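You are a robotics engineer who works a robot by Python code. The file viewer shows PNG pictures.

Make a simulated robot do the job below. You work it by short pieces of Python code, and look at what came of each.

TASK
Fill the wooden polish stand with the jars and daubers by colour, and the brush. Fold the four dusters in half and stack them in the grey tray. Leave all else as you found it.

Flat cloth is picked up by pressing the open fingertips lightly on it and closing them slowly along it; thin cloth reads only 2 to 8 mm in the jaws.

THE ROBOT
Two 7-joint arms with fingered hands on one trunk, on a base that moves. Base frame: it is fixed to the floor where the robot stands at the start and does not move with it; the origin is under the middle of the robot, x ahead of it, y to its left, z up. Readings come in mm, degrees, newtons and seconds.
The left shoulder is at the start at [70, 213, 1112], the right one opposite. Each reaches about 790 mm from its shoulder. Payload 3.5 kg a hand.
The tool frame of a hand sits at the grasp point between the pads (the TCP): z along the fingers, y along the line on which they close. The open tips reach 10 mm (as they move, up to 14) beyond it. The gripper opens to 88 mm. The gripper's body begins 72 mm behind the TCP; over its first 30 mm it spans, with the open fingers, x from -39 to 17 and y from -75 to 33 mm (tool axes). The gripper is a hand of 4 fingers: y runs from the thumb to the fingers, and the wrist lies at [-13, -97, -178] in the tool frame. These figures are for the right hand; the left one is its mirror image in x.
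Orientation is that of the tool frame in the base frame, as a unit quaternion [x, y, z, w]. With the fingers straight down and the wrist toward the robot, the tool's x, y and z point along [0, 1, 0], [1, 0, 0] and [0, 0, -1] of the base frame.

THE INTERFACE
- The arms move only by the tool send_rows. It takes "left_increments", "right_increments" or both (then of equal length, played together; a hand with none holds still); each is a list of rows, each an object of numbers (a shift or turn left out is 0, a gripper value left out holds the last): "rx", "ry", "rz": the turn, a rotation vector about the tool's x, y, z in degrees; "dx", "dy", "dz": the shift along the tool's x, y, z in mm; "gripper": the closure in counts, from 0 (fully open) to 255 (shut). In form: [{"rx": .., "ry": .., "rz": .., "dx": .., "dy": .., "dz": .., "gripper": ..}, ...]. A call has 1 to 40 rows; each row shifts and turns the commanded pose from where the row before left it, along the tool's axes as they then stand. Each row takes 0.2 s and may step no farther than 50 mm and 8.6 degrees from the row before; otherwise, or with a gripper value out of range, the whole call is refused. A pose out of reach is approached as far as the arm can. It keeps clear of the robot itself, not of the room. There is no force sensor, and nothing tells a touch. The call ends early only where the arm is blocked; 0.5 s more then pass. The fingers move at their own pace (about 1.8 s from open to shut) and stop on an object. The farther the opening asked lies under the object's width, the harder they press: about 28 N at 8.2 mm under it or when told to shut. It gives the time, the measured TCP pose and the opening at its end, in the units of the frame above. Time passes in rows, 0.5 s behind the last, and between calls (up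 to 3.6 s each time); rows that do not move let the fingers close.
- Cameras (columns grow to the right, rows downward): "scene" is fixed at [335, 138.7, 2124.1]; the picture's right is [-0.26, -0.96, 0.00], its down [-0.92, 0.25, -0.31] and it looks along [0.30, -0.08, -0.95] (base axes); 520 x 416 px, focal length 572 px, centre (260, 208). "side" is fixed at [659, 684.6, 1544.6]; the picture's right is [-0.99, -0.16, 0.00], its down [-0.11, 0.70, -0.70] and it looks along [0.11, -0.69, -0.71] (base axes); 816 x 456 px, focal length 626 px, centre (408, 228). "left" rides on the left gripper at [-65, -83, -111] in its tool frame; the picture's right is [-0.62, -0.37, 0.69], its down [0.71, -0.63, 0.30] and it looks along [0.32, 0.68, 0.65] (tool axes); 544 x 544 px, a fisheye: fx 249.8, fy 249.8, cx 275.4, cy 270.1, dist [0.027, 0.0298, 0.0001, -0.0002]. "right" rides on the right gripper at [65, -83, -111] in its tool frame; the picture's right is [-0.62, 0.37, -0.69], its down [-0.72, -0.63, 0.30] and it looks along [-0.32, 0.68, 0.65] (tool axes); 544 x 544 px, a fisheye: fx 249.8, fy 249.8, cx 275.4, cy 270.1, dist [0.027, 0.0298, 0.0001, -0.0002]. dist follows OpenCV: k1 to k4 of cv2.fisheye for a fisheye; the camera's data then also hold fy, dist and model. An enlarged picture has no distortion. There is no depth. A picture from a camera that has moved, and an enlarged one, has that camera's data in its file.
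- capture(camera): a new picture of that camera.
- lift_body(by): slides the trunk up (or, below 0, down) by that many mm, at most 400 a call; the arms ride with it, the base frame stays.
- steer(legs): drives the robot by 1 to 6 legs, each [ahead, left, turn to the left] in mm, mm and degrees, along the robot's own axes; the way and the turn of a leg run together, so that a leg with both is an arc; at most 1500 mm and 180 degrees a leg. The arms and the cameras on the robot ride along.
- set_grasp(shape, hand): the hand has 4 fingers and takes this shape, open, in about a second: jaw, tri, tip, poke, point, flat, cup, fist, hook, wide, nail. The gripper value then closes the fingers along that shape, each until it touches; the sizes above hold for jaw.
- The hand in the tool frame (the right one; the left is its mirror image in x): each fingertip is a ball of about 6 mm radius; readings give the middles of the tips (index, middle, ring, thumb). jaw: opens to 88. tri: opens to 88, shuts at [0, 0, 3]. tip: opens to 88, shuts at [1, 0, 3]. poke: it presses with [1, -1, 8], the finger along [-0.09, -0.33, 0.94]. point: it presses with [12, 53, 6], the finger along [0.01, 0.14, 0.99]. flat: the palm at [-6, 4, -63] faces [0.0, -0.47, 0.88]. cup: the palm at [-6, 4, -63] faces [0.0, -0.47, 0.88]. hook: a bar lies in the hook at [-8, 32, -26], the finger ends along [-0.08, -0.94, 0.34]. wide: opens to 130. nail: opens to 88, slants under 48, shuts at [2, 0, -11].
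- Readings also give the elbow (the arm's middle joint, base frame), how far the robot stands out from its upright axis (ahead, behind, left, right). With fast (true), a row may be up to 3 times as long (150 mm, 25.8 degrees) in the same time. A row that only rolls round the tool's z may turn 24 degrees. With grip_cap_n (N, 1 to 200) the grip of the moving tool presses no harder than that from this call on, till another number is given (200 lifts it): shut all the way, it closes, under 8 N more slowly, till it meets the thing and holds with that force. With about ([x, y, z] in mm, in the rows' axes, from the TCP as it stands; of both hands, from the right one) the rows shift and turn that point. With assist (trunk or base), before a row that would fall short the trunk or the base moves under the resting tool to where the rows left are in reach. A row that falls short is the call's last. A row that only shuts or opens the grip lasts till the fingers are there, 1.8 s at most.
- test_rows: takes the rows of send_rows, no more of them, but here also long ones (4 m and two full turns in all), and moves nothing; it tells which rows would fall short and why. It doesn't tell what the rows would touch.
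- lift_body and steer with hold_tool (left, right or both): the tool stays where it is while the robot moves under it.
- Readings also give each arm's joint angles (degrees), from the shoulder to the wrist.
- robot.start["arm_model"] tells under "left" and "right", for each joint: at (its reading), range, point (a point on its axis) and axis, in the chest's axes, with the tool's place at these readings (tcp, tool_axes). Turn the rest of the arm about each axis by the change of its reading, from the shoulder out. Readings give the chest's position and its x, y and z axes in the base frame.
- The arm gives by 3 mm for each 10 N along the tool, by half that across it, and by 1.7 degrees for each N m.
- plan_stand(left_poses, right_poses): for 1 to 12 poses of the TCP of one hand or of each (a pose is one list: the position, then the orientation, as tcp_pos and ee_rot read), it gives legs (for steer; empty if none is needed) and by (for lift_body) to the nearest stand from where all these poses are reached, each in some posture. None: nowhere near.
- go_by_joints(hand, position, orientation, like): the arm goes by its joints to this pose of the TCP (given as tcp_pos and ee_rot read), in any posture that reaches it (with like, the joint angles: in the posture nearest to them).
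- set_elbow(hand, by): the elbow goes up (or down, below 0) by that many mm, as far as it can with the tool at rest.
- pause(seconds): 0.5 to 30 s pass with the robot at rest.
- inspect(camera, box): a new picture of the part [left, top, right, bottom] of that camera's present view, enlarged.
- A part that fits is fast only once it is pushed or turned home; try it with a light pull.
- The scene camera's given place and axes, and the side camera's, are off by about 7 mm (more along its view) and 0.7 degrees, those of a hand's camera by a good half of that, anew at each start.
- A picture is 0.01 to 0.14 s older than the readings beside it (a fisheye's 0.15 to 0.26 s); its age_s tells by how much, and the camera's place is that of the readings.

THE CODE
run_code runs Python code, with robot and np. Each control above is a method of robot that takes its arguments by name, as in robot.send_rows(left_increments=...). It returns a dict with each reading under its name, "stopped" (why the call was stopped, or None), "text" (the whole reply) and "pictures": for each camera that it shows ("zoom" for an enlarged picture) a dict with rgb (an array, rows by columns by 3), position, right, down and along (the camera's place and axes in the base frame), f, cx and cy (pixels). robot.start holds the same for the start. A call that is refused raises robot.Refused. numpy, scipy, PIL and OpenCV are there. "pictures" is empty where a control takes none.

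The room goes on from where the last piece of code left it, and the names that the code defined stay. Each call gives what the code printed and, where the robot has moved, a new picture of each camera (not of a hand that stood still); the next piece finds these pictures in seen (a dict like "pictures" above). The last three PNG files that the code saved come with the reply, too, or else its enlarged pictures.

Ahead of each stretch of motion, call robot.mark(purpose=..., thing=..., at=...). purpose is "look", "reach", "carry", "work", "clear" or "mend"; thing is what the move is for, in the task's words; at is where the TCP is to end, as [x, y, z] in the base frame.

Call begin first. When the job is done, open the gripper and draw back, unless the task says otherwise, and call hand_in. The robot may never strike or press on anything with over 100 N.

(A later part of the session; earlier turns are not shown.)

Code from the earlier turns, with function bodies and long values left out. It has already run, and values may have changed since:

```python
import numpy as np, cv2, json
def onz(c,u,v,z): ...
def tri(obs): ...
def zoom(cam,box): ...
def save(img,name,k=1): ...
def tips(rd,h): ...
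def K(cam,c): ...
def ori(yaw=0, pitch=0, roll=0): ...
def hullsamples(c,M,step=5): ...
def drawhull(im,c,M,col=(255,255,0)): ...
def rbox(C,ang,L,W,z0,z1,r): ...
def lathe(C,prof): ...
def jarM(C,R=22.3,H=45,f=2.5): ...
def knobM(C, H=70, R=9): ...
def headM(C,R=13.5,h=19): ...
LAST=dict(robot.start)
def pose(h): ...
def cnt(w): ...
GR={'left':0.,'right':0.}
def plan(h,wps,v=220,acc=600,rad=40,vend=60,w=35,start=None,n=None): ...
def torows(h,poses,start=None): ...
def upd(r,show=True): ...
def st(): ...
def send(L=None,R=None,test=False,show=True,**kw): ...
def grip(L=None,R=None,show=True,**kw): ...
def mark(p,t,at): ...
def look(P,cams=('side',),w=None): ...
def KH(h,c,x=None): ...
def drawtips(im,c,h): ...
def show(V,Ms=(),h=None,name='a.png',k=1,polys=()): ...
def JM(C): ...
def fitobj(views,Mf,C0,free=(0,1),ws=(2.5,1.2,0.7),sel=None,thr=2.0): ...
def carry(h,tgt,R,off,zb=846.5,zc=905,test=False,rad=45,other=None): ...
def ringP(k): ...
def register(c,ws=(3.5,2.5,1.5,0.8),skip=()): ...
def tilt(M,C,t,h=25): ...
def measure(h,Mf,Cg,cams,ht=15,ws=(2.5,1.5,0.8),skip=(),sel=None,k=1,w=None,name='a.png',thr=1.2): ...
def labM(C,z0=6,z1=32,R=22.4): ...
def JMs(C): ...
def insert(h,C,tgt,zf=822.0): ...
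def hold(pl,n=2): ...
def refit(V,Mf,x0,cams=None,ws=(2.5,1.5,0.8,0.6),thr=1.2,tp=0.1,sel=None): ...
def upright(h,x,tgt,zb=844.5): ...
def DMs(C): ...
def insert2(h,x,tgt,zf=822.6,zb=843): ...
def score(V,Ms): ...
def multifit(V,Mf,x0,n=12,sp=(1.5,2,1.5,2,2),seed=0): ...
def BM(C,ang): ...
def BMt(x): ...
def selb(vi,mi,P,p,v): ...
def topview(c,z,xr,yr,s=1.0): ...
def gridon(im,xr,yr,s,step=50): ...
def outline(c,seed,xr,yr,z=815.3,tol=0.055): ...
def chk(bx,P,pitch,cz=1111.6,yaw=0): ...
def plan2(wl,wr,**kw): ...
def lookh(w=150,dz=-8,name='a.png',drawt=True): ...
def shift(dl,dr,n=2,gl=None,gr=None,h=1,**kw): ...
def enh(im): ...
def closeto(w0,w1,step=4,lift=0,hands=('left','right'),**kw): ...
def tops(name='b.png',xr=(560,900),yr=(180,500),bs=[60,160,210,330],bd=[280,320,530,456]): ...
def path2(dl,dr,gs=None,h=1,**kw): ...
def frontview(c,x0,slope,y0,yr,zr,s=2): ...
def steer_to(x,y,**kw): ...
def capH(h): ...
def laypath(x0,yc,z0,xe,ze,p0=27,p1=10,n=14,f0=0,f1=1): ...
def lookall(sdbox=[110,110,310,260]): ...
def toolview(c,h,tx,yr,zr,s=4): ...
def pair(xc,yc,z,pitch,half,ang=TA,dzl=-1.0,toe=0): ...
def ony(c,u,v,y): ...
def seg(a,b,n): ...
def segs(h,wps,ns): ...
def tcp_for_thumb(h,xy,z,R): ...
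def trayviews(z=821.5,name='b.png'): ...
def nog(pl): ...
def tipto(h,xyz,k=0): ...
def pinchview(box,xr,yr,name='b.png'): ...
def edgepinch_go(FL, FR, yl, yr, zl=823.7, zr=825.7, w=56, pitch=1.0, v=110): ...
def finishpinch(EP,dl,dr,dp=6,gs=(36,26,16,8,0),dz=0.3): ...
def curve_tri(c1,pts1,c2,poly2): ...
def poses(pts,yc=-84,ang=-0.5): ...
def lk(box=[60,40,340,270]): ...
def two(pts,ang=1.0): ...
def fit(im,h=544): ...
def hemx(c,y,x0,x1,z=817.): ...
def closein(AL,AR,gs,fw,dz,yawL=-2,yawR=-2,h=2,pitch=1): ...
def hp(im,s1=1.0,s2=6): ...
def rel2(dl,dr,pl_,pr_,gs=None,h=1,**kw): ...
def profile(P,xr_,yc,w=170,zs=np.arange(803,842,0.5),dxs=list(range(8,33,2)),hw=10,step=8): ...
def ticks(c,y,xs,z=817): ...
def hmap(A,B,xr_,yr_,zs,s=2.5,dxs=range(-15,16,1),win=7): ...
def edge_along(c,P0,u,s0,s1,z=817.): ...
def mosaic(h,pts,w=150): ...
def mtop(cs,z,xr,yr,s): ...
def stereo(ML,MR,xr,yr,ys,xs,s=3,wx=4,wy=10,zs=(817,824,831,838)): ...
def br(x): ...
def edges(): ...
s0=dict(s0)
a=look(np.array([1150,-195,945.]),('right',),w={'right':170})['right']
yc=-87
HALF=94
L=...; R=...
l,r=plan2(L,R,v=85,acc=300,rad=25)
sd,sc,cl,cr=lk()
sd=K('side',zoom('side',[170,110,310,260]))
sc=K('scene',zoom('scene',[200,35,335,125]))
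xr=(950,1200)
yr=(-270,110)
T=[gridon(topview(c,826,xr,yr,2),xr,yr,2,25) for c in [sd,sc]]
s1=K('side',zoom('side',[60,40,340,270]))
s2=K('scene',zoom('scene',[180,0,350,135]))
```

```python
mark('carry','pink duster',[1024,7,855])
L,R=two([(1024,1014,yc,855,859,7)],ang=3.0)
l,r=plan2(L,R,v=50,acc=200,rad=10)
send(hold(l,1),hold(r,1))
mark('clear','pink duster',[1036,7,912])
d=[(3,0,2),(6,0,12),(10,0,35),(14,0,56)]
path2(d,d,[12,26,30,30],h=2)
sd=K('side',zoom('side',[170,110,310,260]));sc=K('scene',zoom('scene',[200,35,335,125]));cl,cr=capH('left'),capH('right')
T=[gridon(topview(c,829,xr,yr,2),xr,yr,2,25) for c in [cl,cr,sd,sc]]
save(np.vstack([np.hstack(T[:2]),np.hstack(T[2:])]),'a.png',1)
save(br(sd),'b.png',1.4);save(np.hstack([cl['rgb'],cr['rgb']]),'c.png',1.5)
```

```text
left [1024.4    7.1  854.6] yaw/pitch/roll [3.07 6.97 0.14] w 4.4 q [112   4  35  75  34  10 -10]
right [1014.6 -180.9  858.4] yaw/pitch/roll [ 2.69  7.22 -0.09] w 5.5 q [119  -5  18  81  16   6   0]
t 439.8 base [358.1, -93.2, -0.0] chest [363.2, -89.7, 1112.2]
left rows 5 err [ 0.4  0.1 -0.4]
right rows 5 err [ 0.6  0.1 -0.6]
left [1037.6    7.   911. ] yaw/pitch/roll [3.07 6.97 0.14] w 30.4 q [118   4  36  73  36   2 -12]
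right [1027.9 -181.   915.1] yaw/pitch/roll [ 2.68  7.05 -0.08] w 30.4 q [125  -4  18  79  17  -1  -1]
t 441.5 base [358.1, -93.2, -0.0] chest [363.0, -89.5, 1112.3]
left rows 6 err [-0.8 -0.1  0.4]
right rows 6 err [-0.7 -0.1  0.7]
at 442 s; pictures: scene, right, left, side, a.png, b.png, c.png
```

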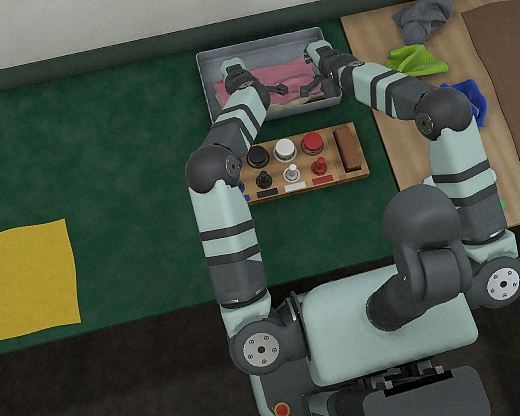

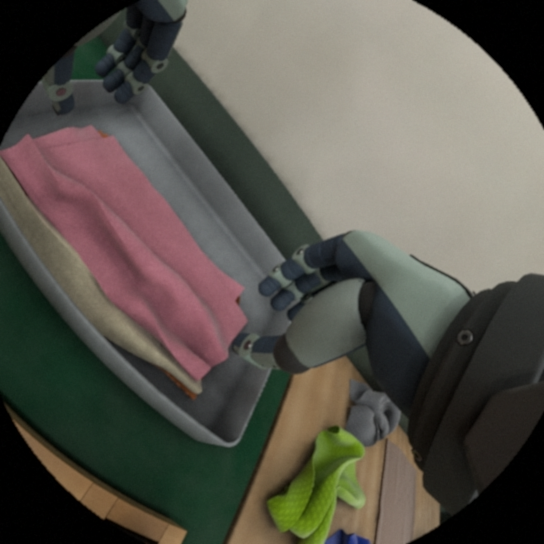

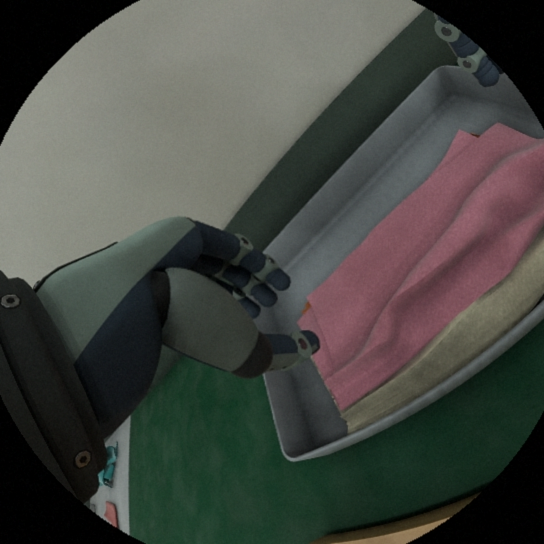

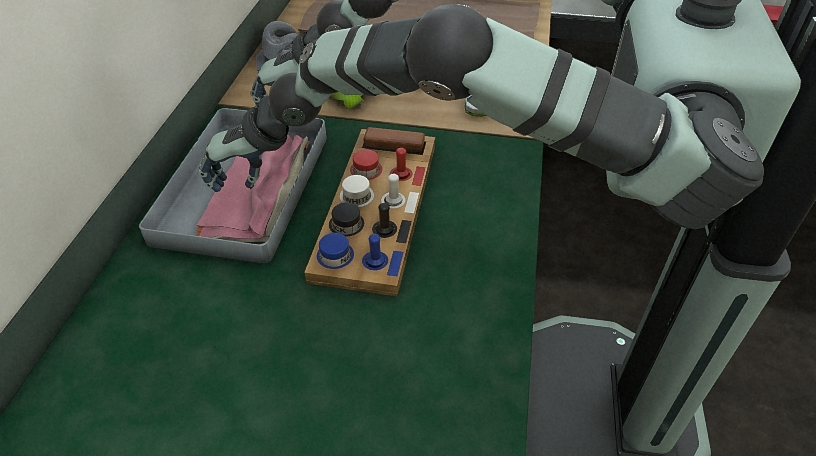

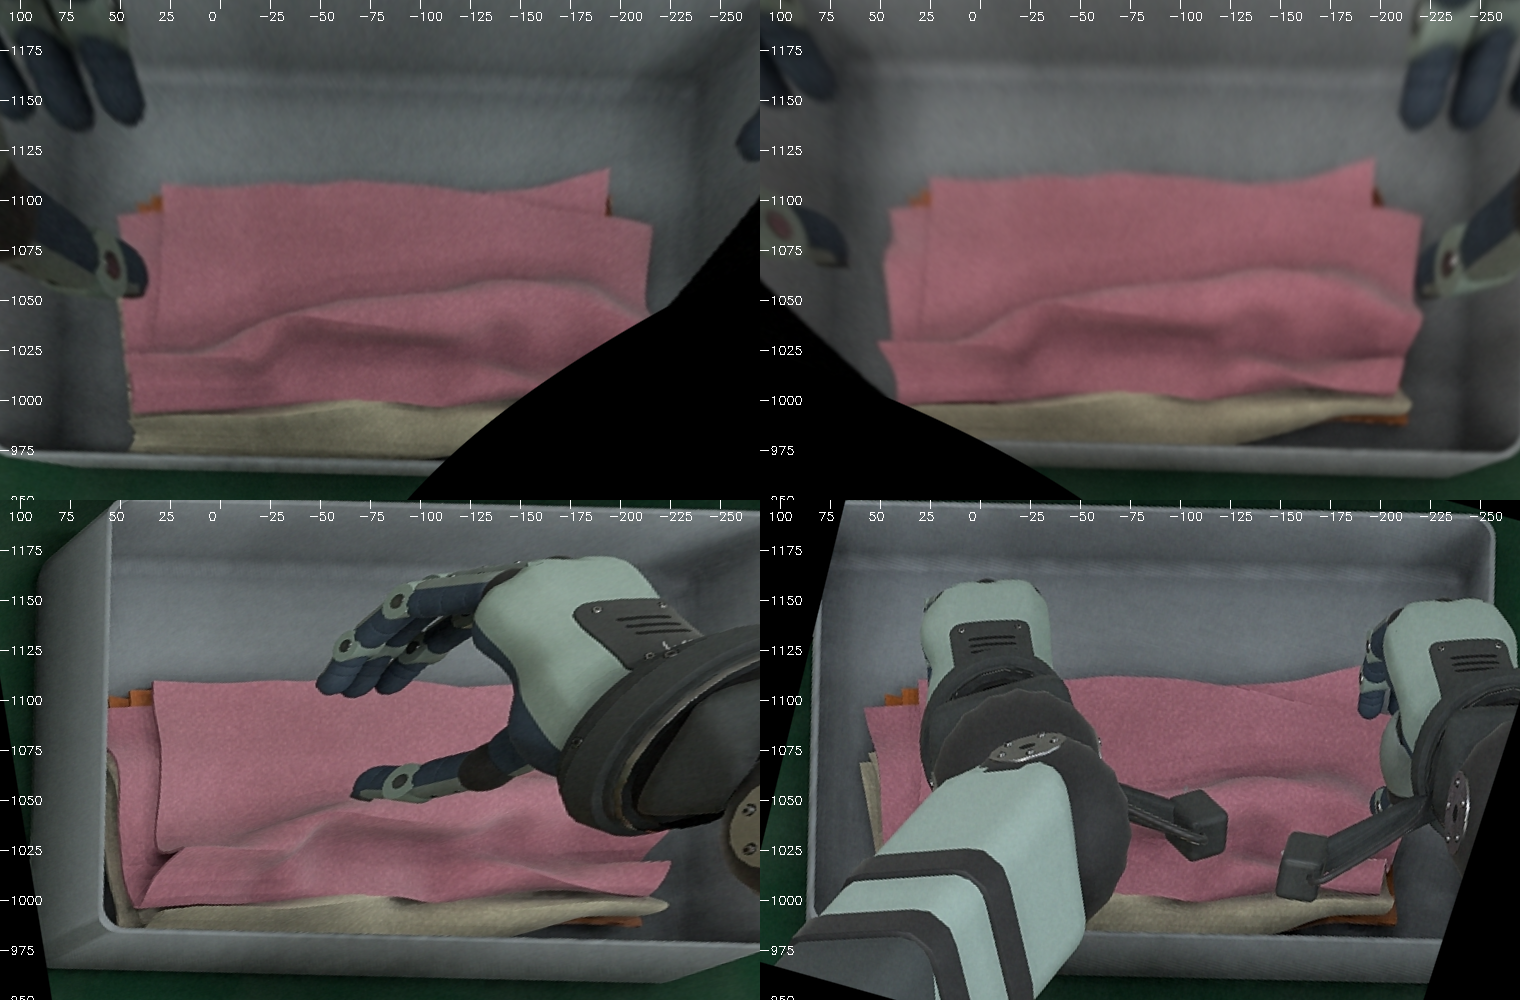

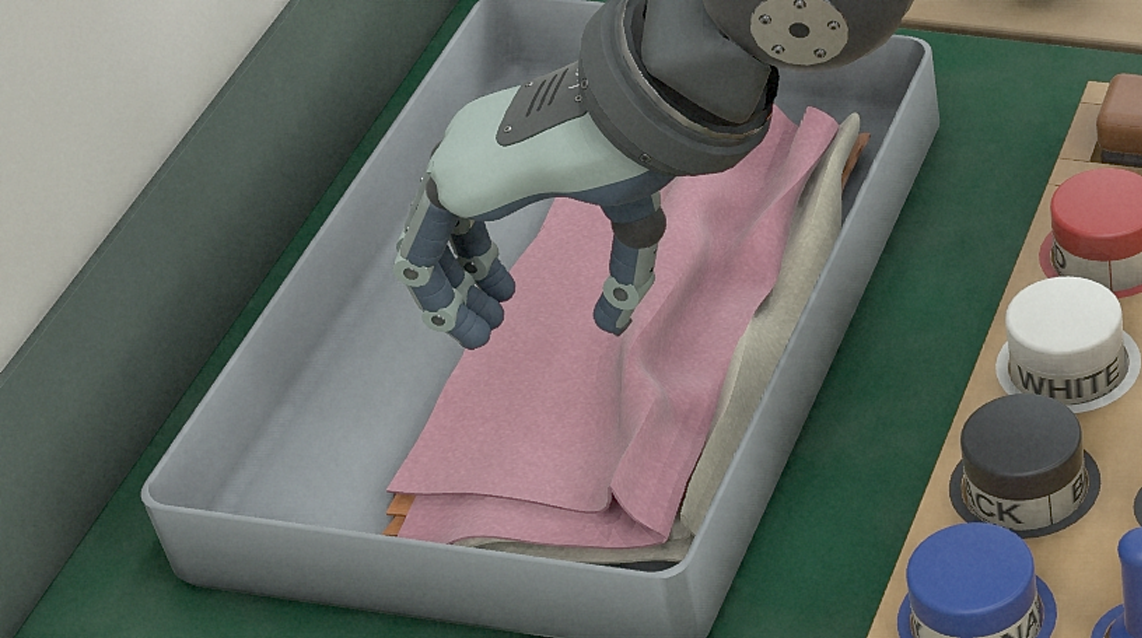

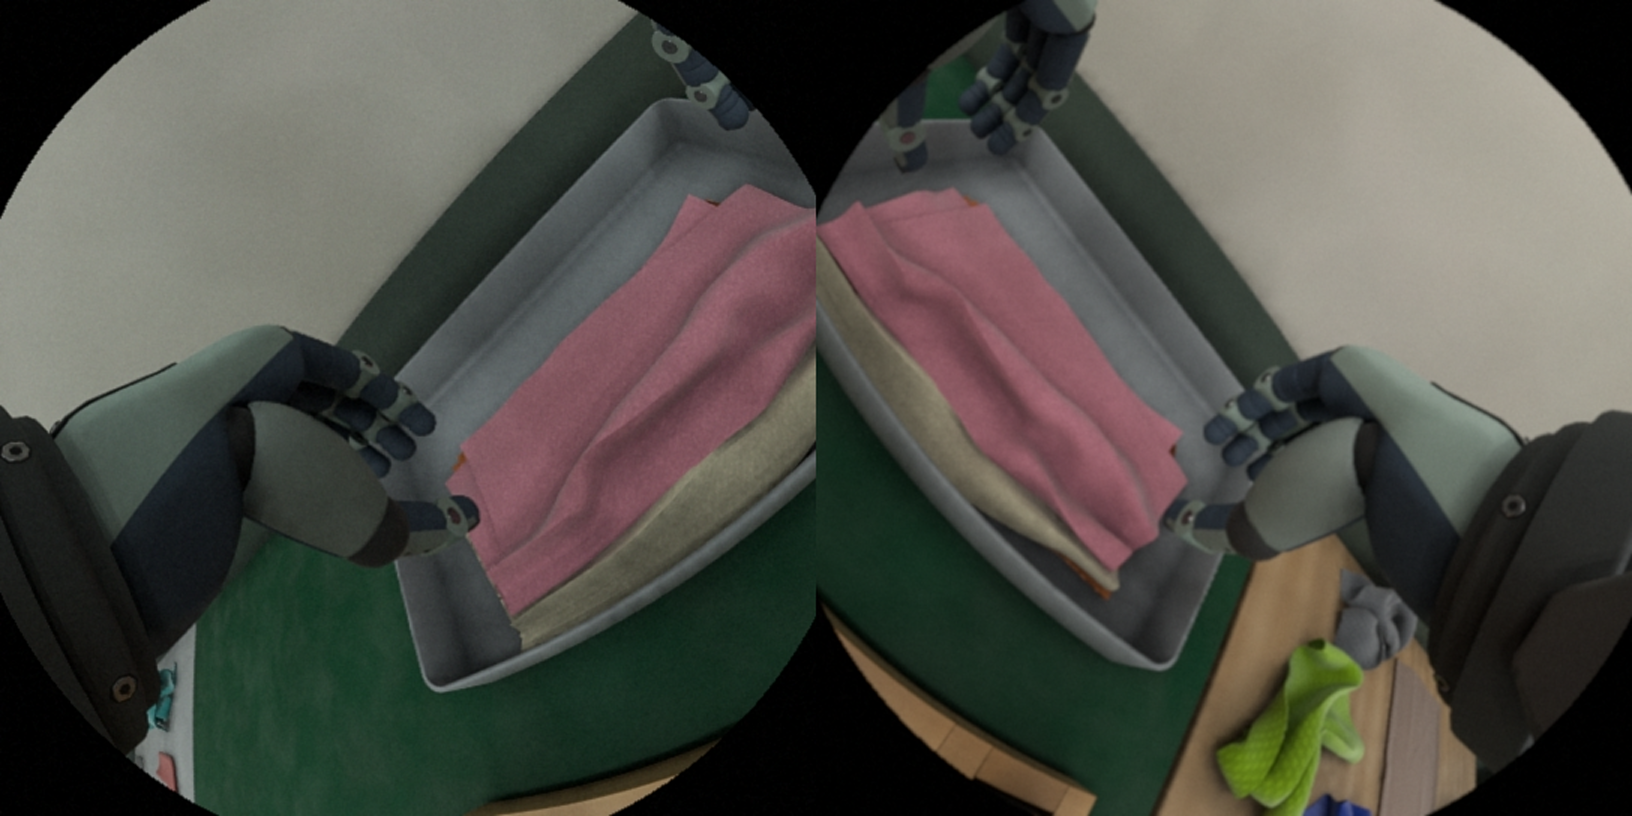

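```python
mark('mend','pink duster',pose('left')[0])
upd(robot.set_grasp(shape='poke',hand='left'),False);upd(robot.set_grasp(shape='poke',hand='right'))
GR['left']=GR['right']=0.
print(LAST['left_fingertips'],LAST['right_fingertips'])
sd=K('side',zoom('side',[170,70,320,240]));save(br(sd),'b.png',1.4)
# heights of the top layer near the press points
pts=[(x,y,830) for x in (1030,1085) for y in (-180,-120,-50,10)]
ML=mosaic('left',pts,130);MR=mosaic('right',pts,130)
out=stereo(ML,MR,(970,1160),(-240,70),[10,-30,-90,-150,-180],np.arange(990,1140,3),zs=(820,827,834,841,848))
im=np.full((900,1200,3),255,np.uint8)
for k,(y,r) in enumerate(out.items()):
    y0=160+k*175
    for x in range(980,1170,10):
        cv2.line(im,((x-970)*5,y0-150),((x-970)*5,y0+10),(220,220,220),1)
        if x%20==0: cv2.putText(im,str(x),((x-970)*5-15,y0+22),0,0.4,(0,0,0),1)
    for z in (815,825,835,845): cv2.line(im,(0,y0-(z-815)*5),(1200,y0-(z-815)*5),(200,200,200),1)
    cv2.putText(im,'y=%d'%y,(1005,y0-100),0,0.6,(0,0,0),1)
    for p in r: cv2.circle(im,(int((p[0]-970)*5),int(y0-(p[2]-815)*5)),3,(255,0,0) if p[3]>.45 else (0,0,255),-1)
save(im,'a.png')
```

```text
left [1037.8    7.1  910.7] yaw/pitch/roll [3.16 6.98 0.13] w 0.0 q [118   4  36  73  36   2 -12]
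right [1028.  -181.   914.9] yaw/pitch/roll [ 2.68  7.05 -0.08] w 0.0 q [125  -4  18  79  17  -1  -1]
t 444.7 base [358.1, -93.2, -0.0] chest [363.1, -89.5, 1112.3]
[[-2.3, 0.3, 3.4], [8.1, -3.9, -39.2], [20.3, -6.3, -46.2], [-5.1, -2.8, -34.2]] [[1.0, 4.0, 3.7], [-7.7, -2.3, -37.3], [-20.8, -5.3, -41.6], [10.2, 0.8, -31.9]]
at 445 s; pictures: scene, right, left, side, b.png, a.png
```

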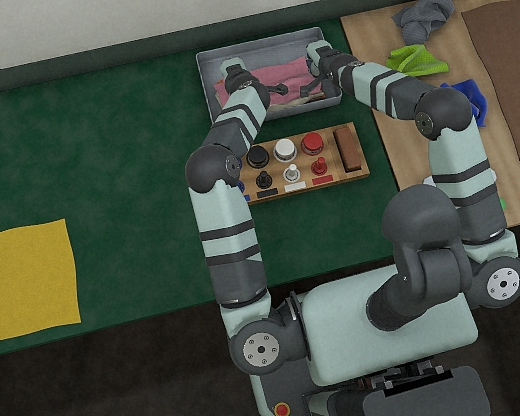

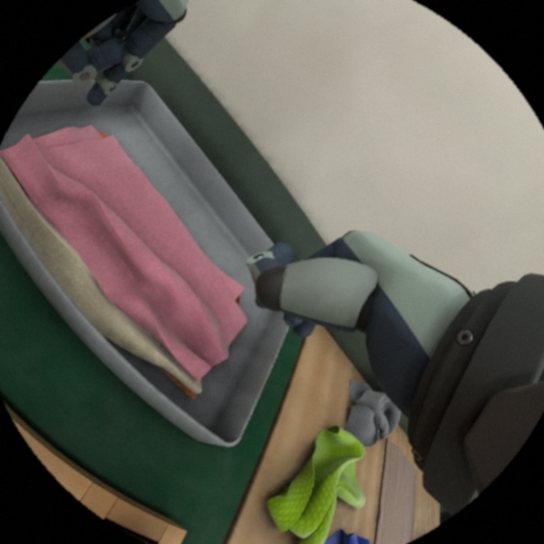

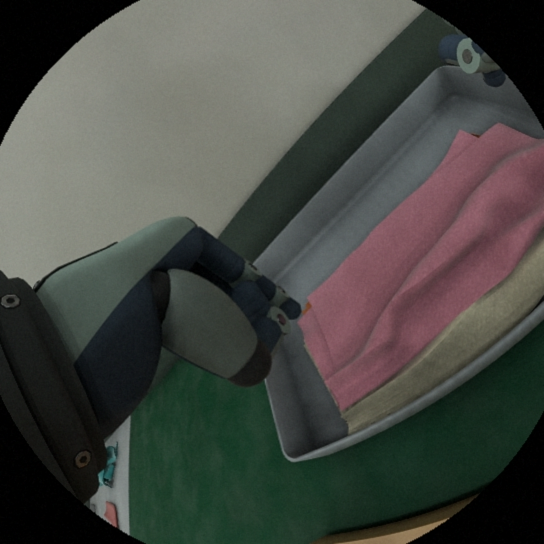

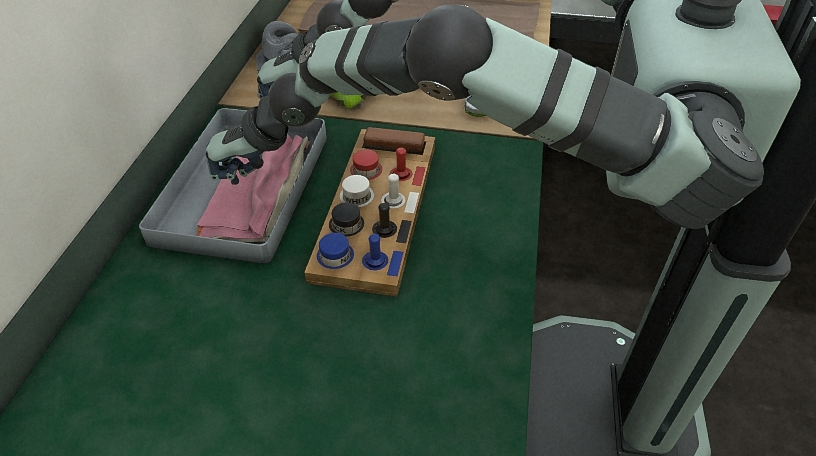

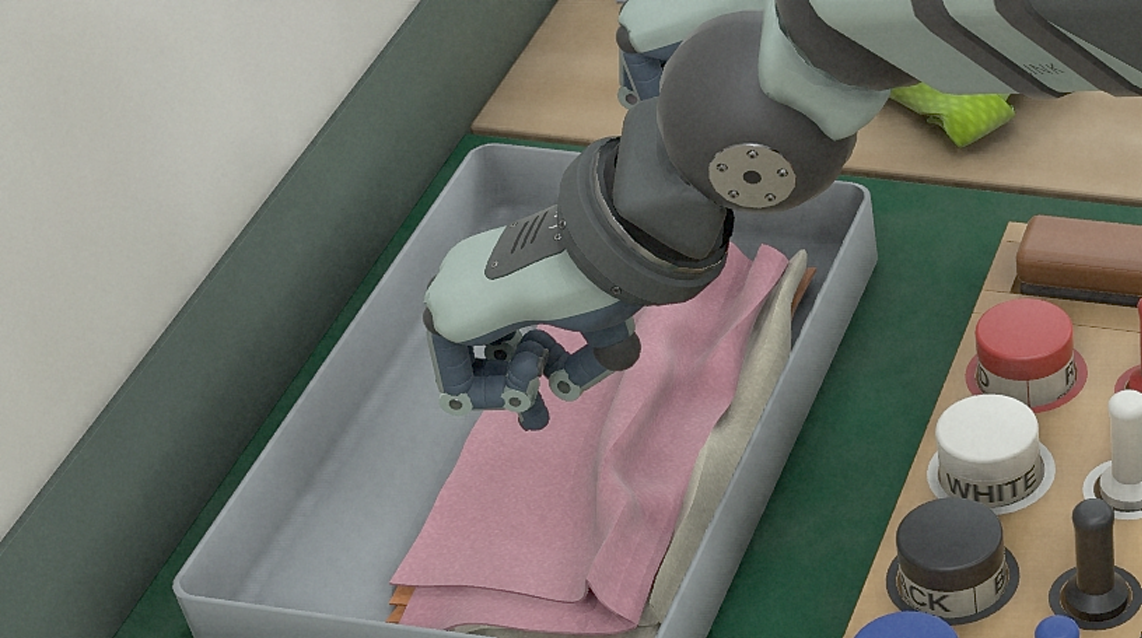

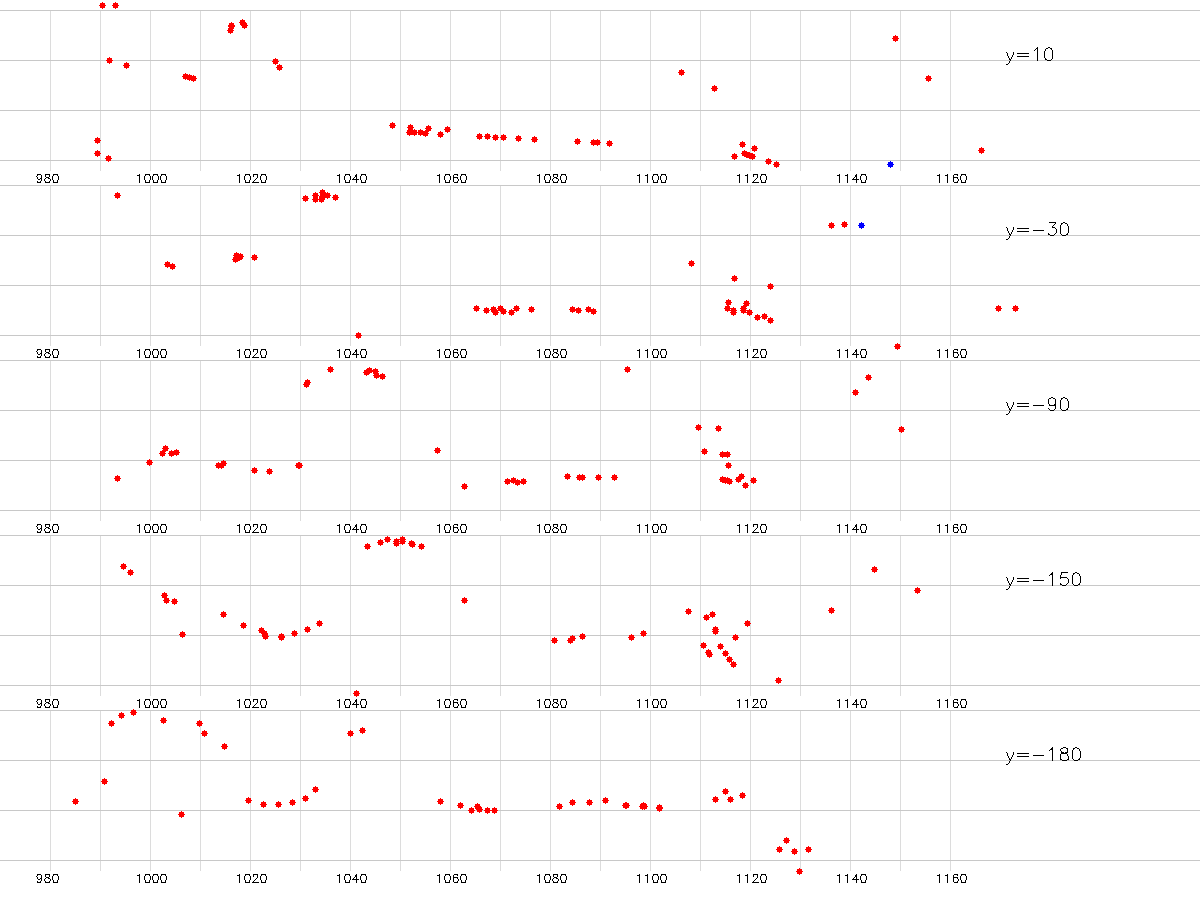

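```python
tl=np.array([1091,14,834.5]);tr=np.array([1073,-181,838.])
mark('mend','pink duster',tl)
L=[(tl+[-3,0,35],ori(1,20),None),(tl+[0,0,8],ori(1,20),None)];R=[(tr+[-3,0,35],ori(1,20),None),(tr+[0,0,8],ori(1,20),None)]
l,r=plan2(L,R,v=110,acc=400,rad=20)
l+=[(tl+[0,0,3],ori(1,20),None),(tl,ori(1,20),None)];r+=[(tr+[0,0,3],ori(1,20),None),(tr,ori(1,20),None)]
l=[(p,q,None) for p,q,g in l];r=[(p,q,None) for p,q,g in r]
send(hold(l,2),hold(r,2))
for h in('left','right'): print(h,np.round(tips(LAST,h)[0],1))
def tv(z=829,name='a.png'):
    global sd,sc,cl,cr
    xr=(950,1200);yr=(-270,110)
    sd=K('side',zoom('side',[170,110,310,260]));sc=K('scene',zoom('scene',[200,35,335,125]));cl,cr=capH('left'),capH('right')
    T=[gridon(topview(c,z,xr,yr,2),xr,yr,2,25) for c in [cl,cr,sd,sc]]
    save(np.vstack([np.hstack(T[:2]),np.hstack(T[2:])]),name,1);save(br(sd),'b.png',1.4)
tv()
V=lookh(150,-8,'c.png',False)
```

```text
left [1090.8   13.6  834.5] yaw/pitch/roll [ 0.79 20.03 -0.3 ] w 0.0 q [102   2  31  60  22  19 -17]
right [1072.8 -180.7  838.4] yaw/pitch/roll [ 1.46 19.79 -0.34] w 0.0 q [108  -7  15  68  15  17   0]
t 446.9 base [358.1, -93.2, -0.0] chest [363.2, -89.4, 1113.1]
left rows 10 err [-0.2 -0.4  0. ]
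right rows 10 err [-0.2  0.3  0.4]
left [1092.3   11.3  831.4]
right [1073.8 -179.9  835.5]
at 447 s; pictures: scene, right, left, side, a.png, b.png, c.png
```

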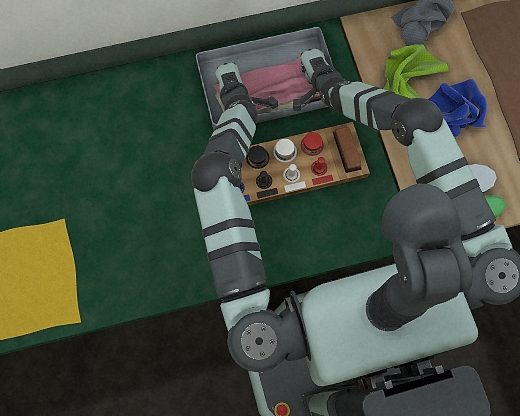

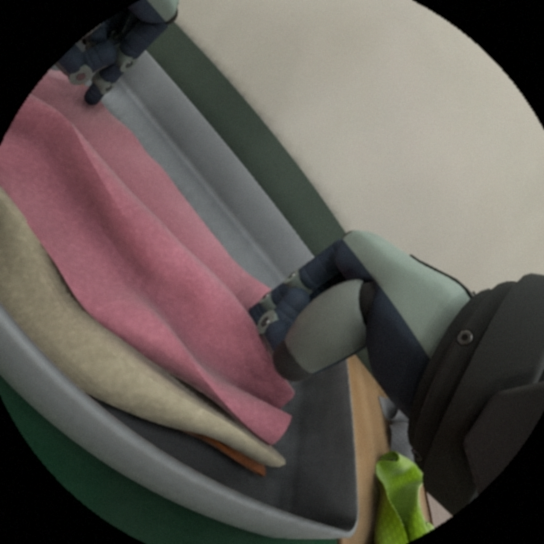

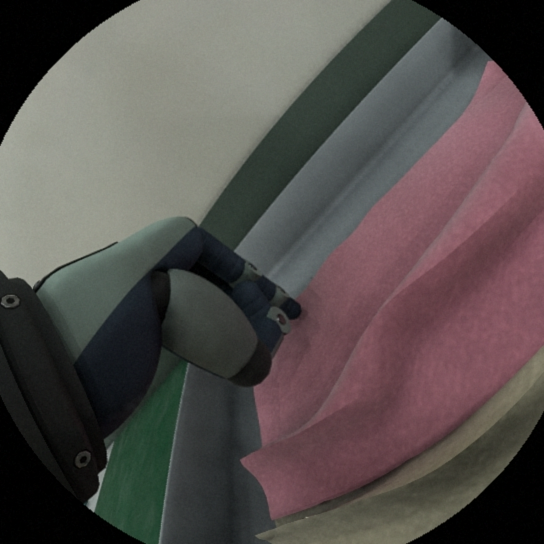

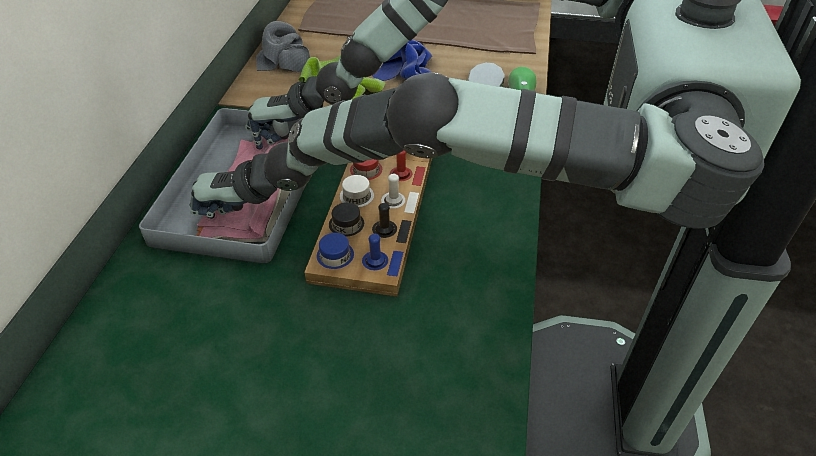

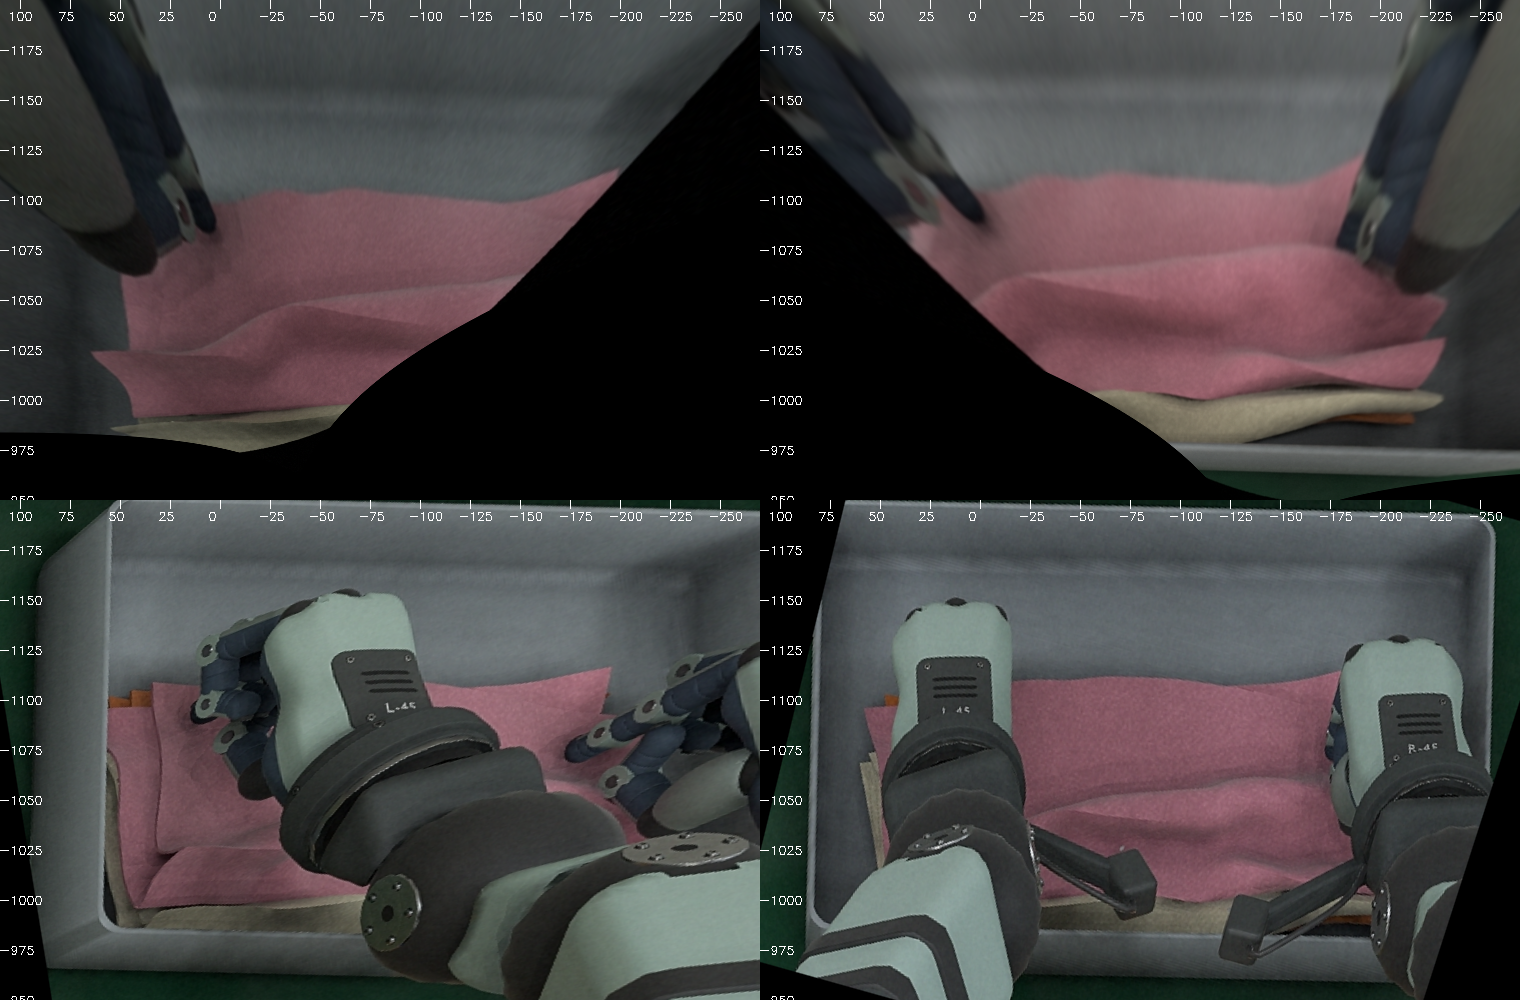

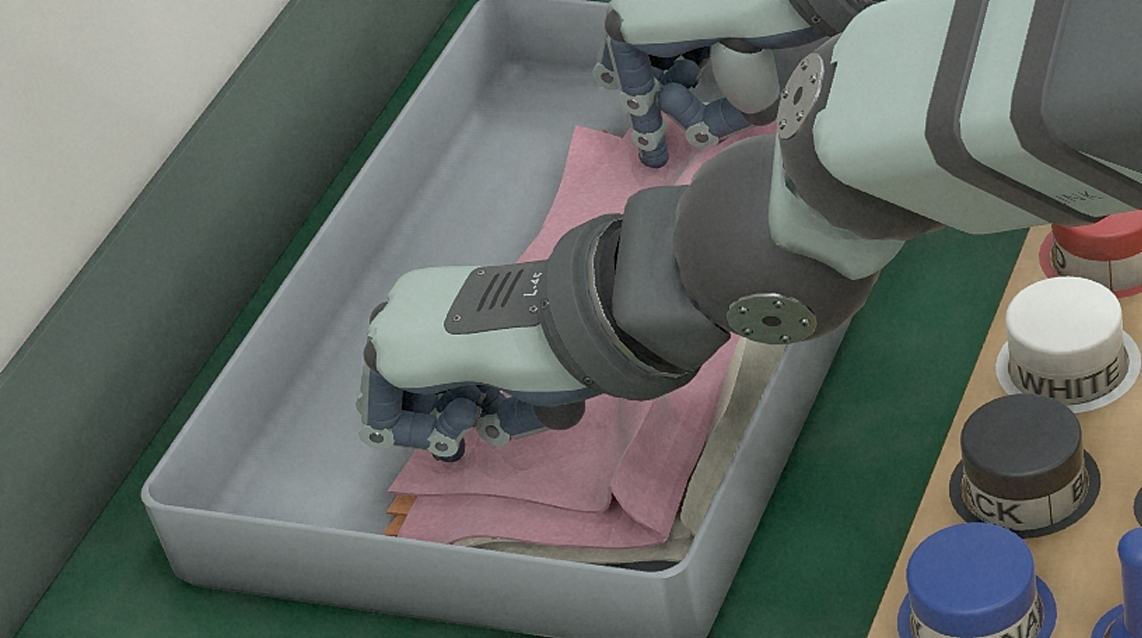

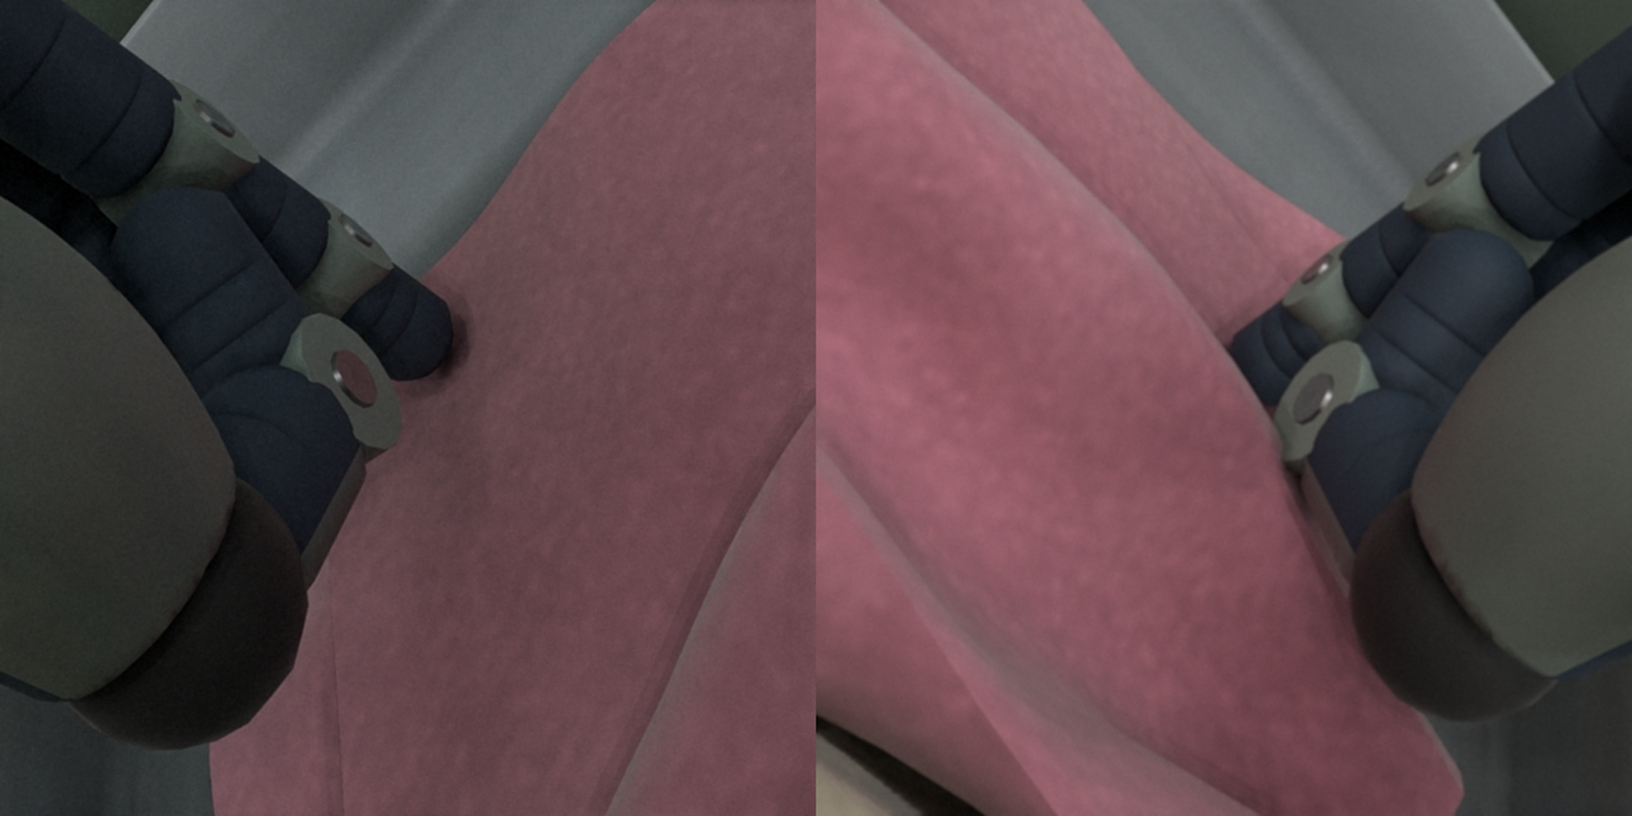

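```python
im0=sd['rgb'].copy();sc0=sc['rgb'].copy()
DL=np.array([-11,24,0.]);DR=np.array([26,25,0.])
mark('mend','pink duster',pose('left')[0]+DL)
path2([[0,0,-1],DL*.12+[0,0,-1],DL*.24+[0,0,-1],DL*.36+[0,0,-1]],[[0,0,-1],DR*.12+[0,0,-1],DR*.24+[0,0,-1],DR*.36+[0,0,-1]],h=1)
for h in('left','right'): print(h,np.round(tips(LAST,h)[0],1))
tv()
save(np.dstack([im0[...,0],sd['rgb'][...,0],sd['rgb'][...,0]]),'c.png',1.6)
```

```text
left [1087.2   22.3  834. ] yaw/pitch/roll [ 0.79 20.03 -0.3 ] w 0.0 q [102   4  31  63  21  20 -17]
right [1082.6 -171.7  837.3] yaw/pitch/roll [ 1.36 19.69 -0.24] w 0.0 q [106  -8  15  63  16  15   0]
t 448.3 base [358.1, -93.3, -0.0] chest [363.1, -89.4, 1113.1]
left rows 5 err [0.36 0.06 0.5 ]
right rows 5 err [ 0.44  0.   -0.1 ]
left [1088.7   20.   830.9]
right [1084.3 -170.   834.6]
at 448 s; pictures: scene, right, left, side, a.png, b.png, c.png
```

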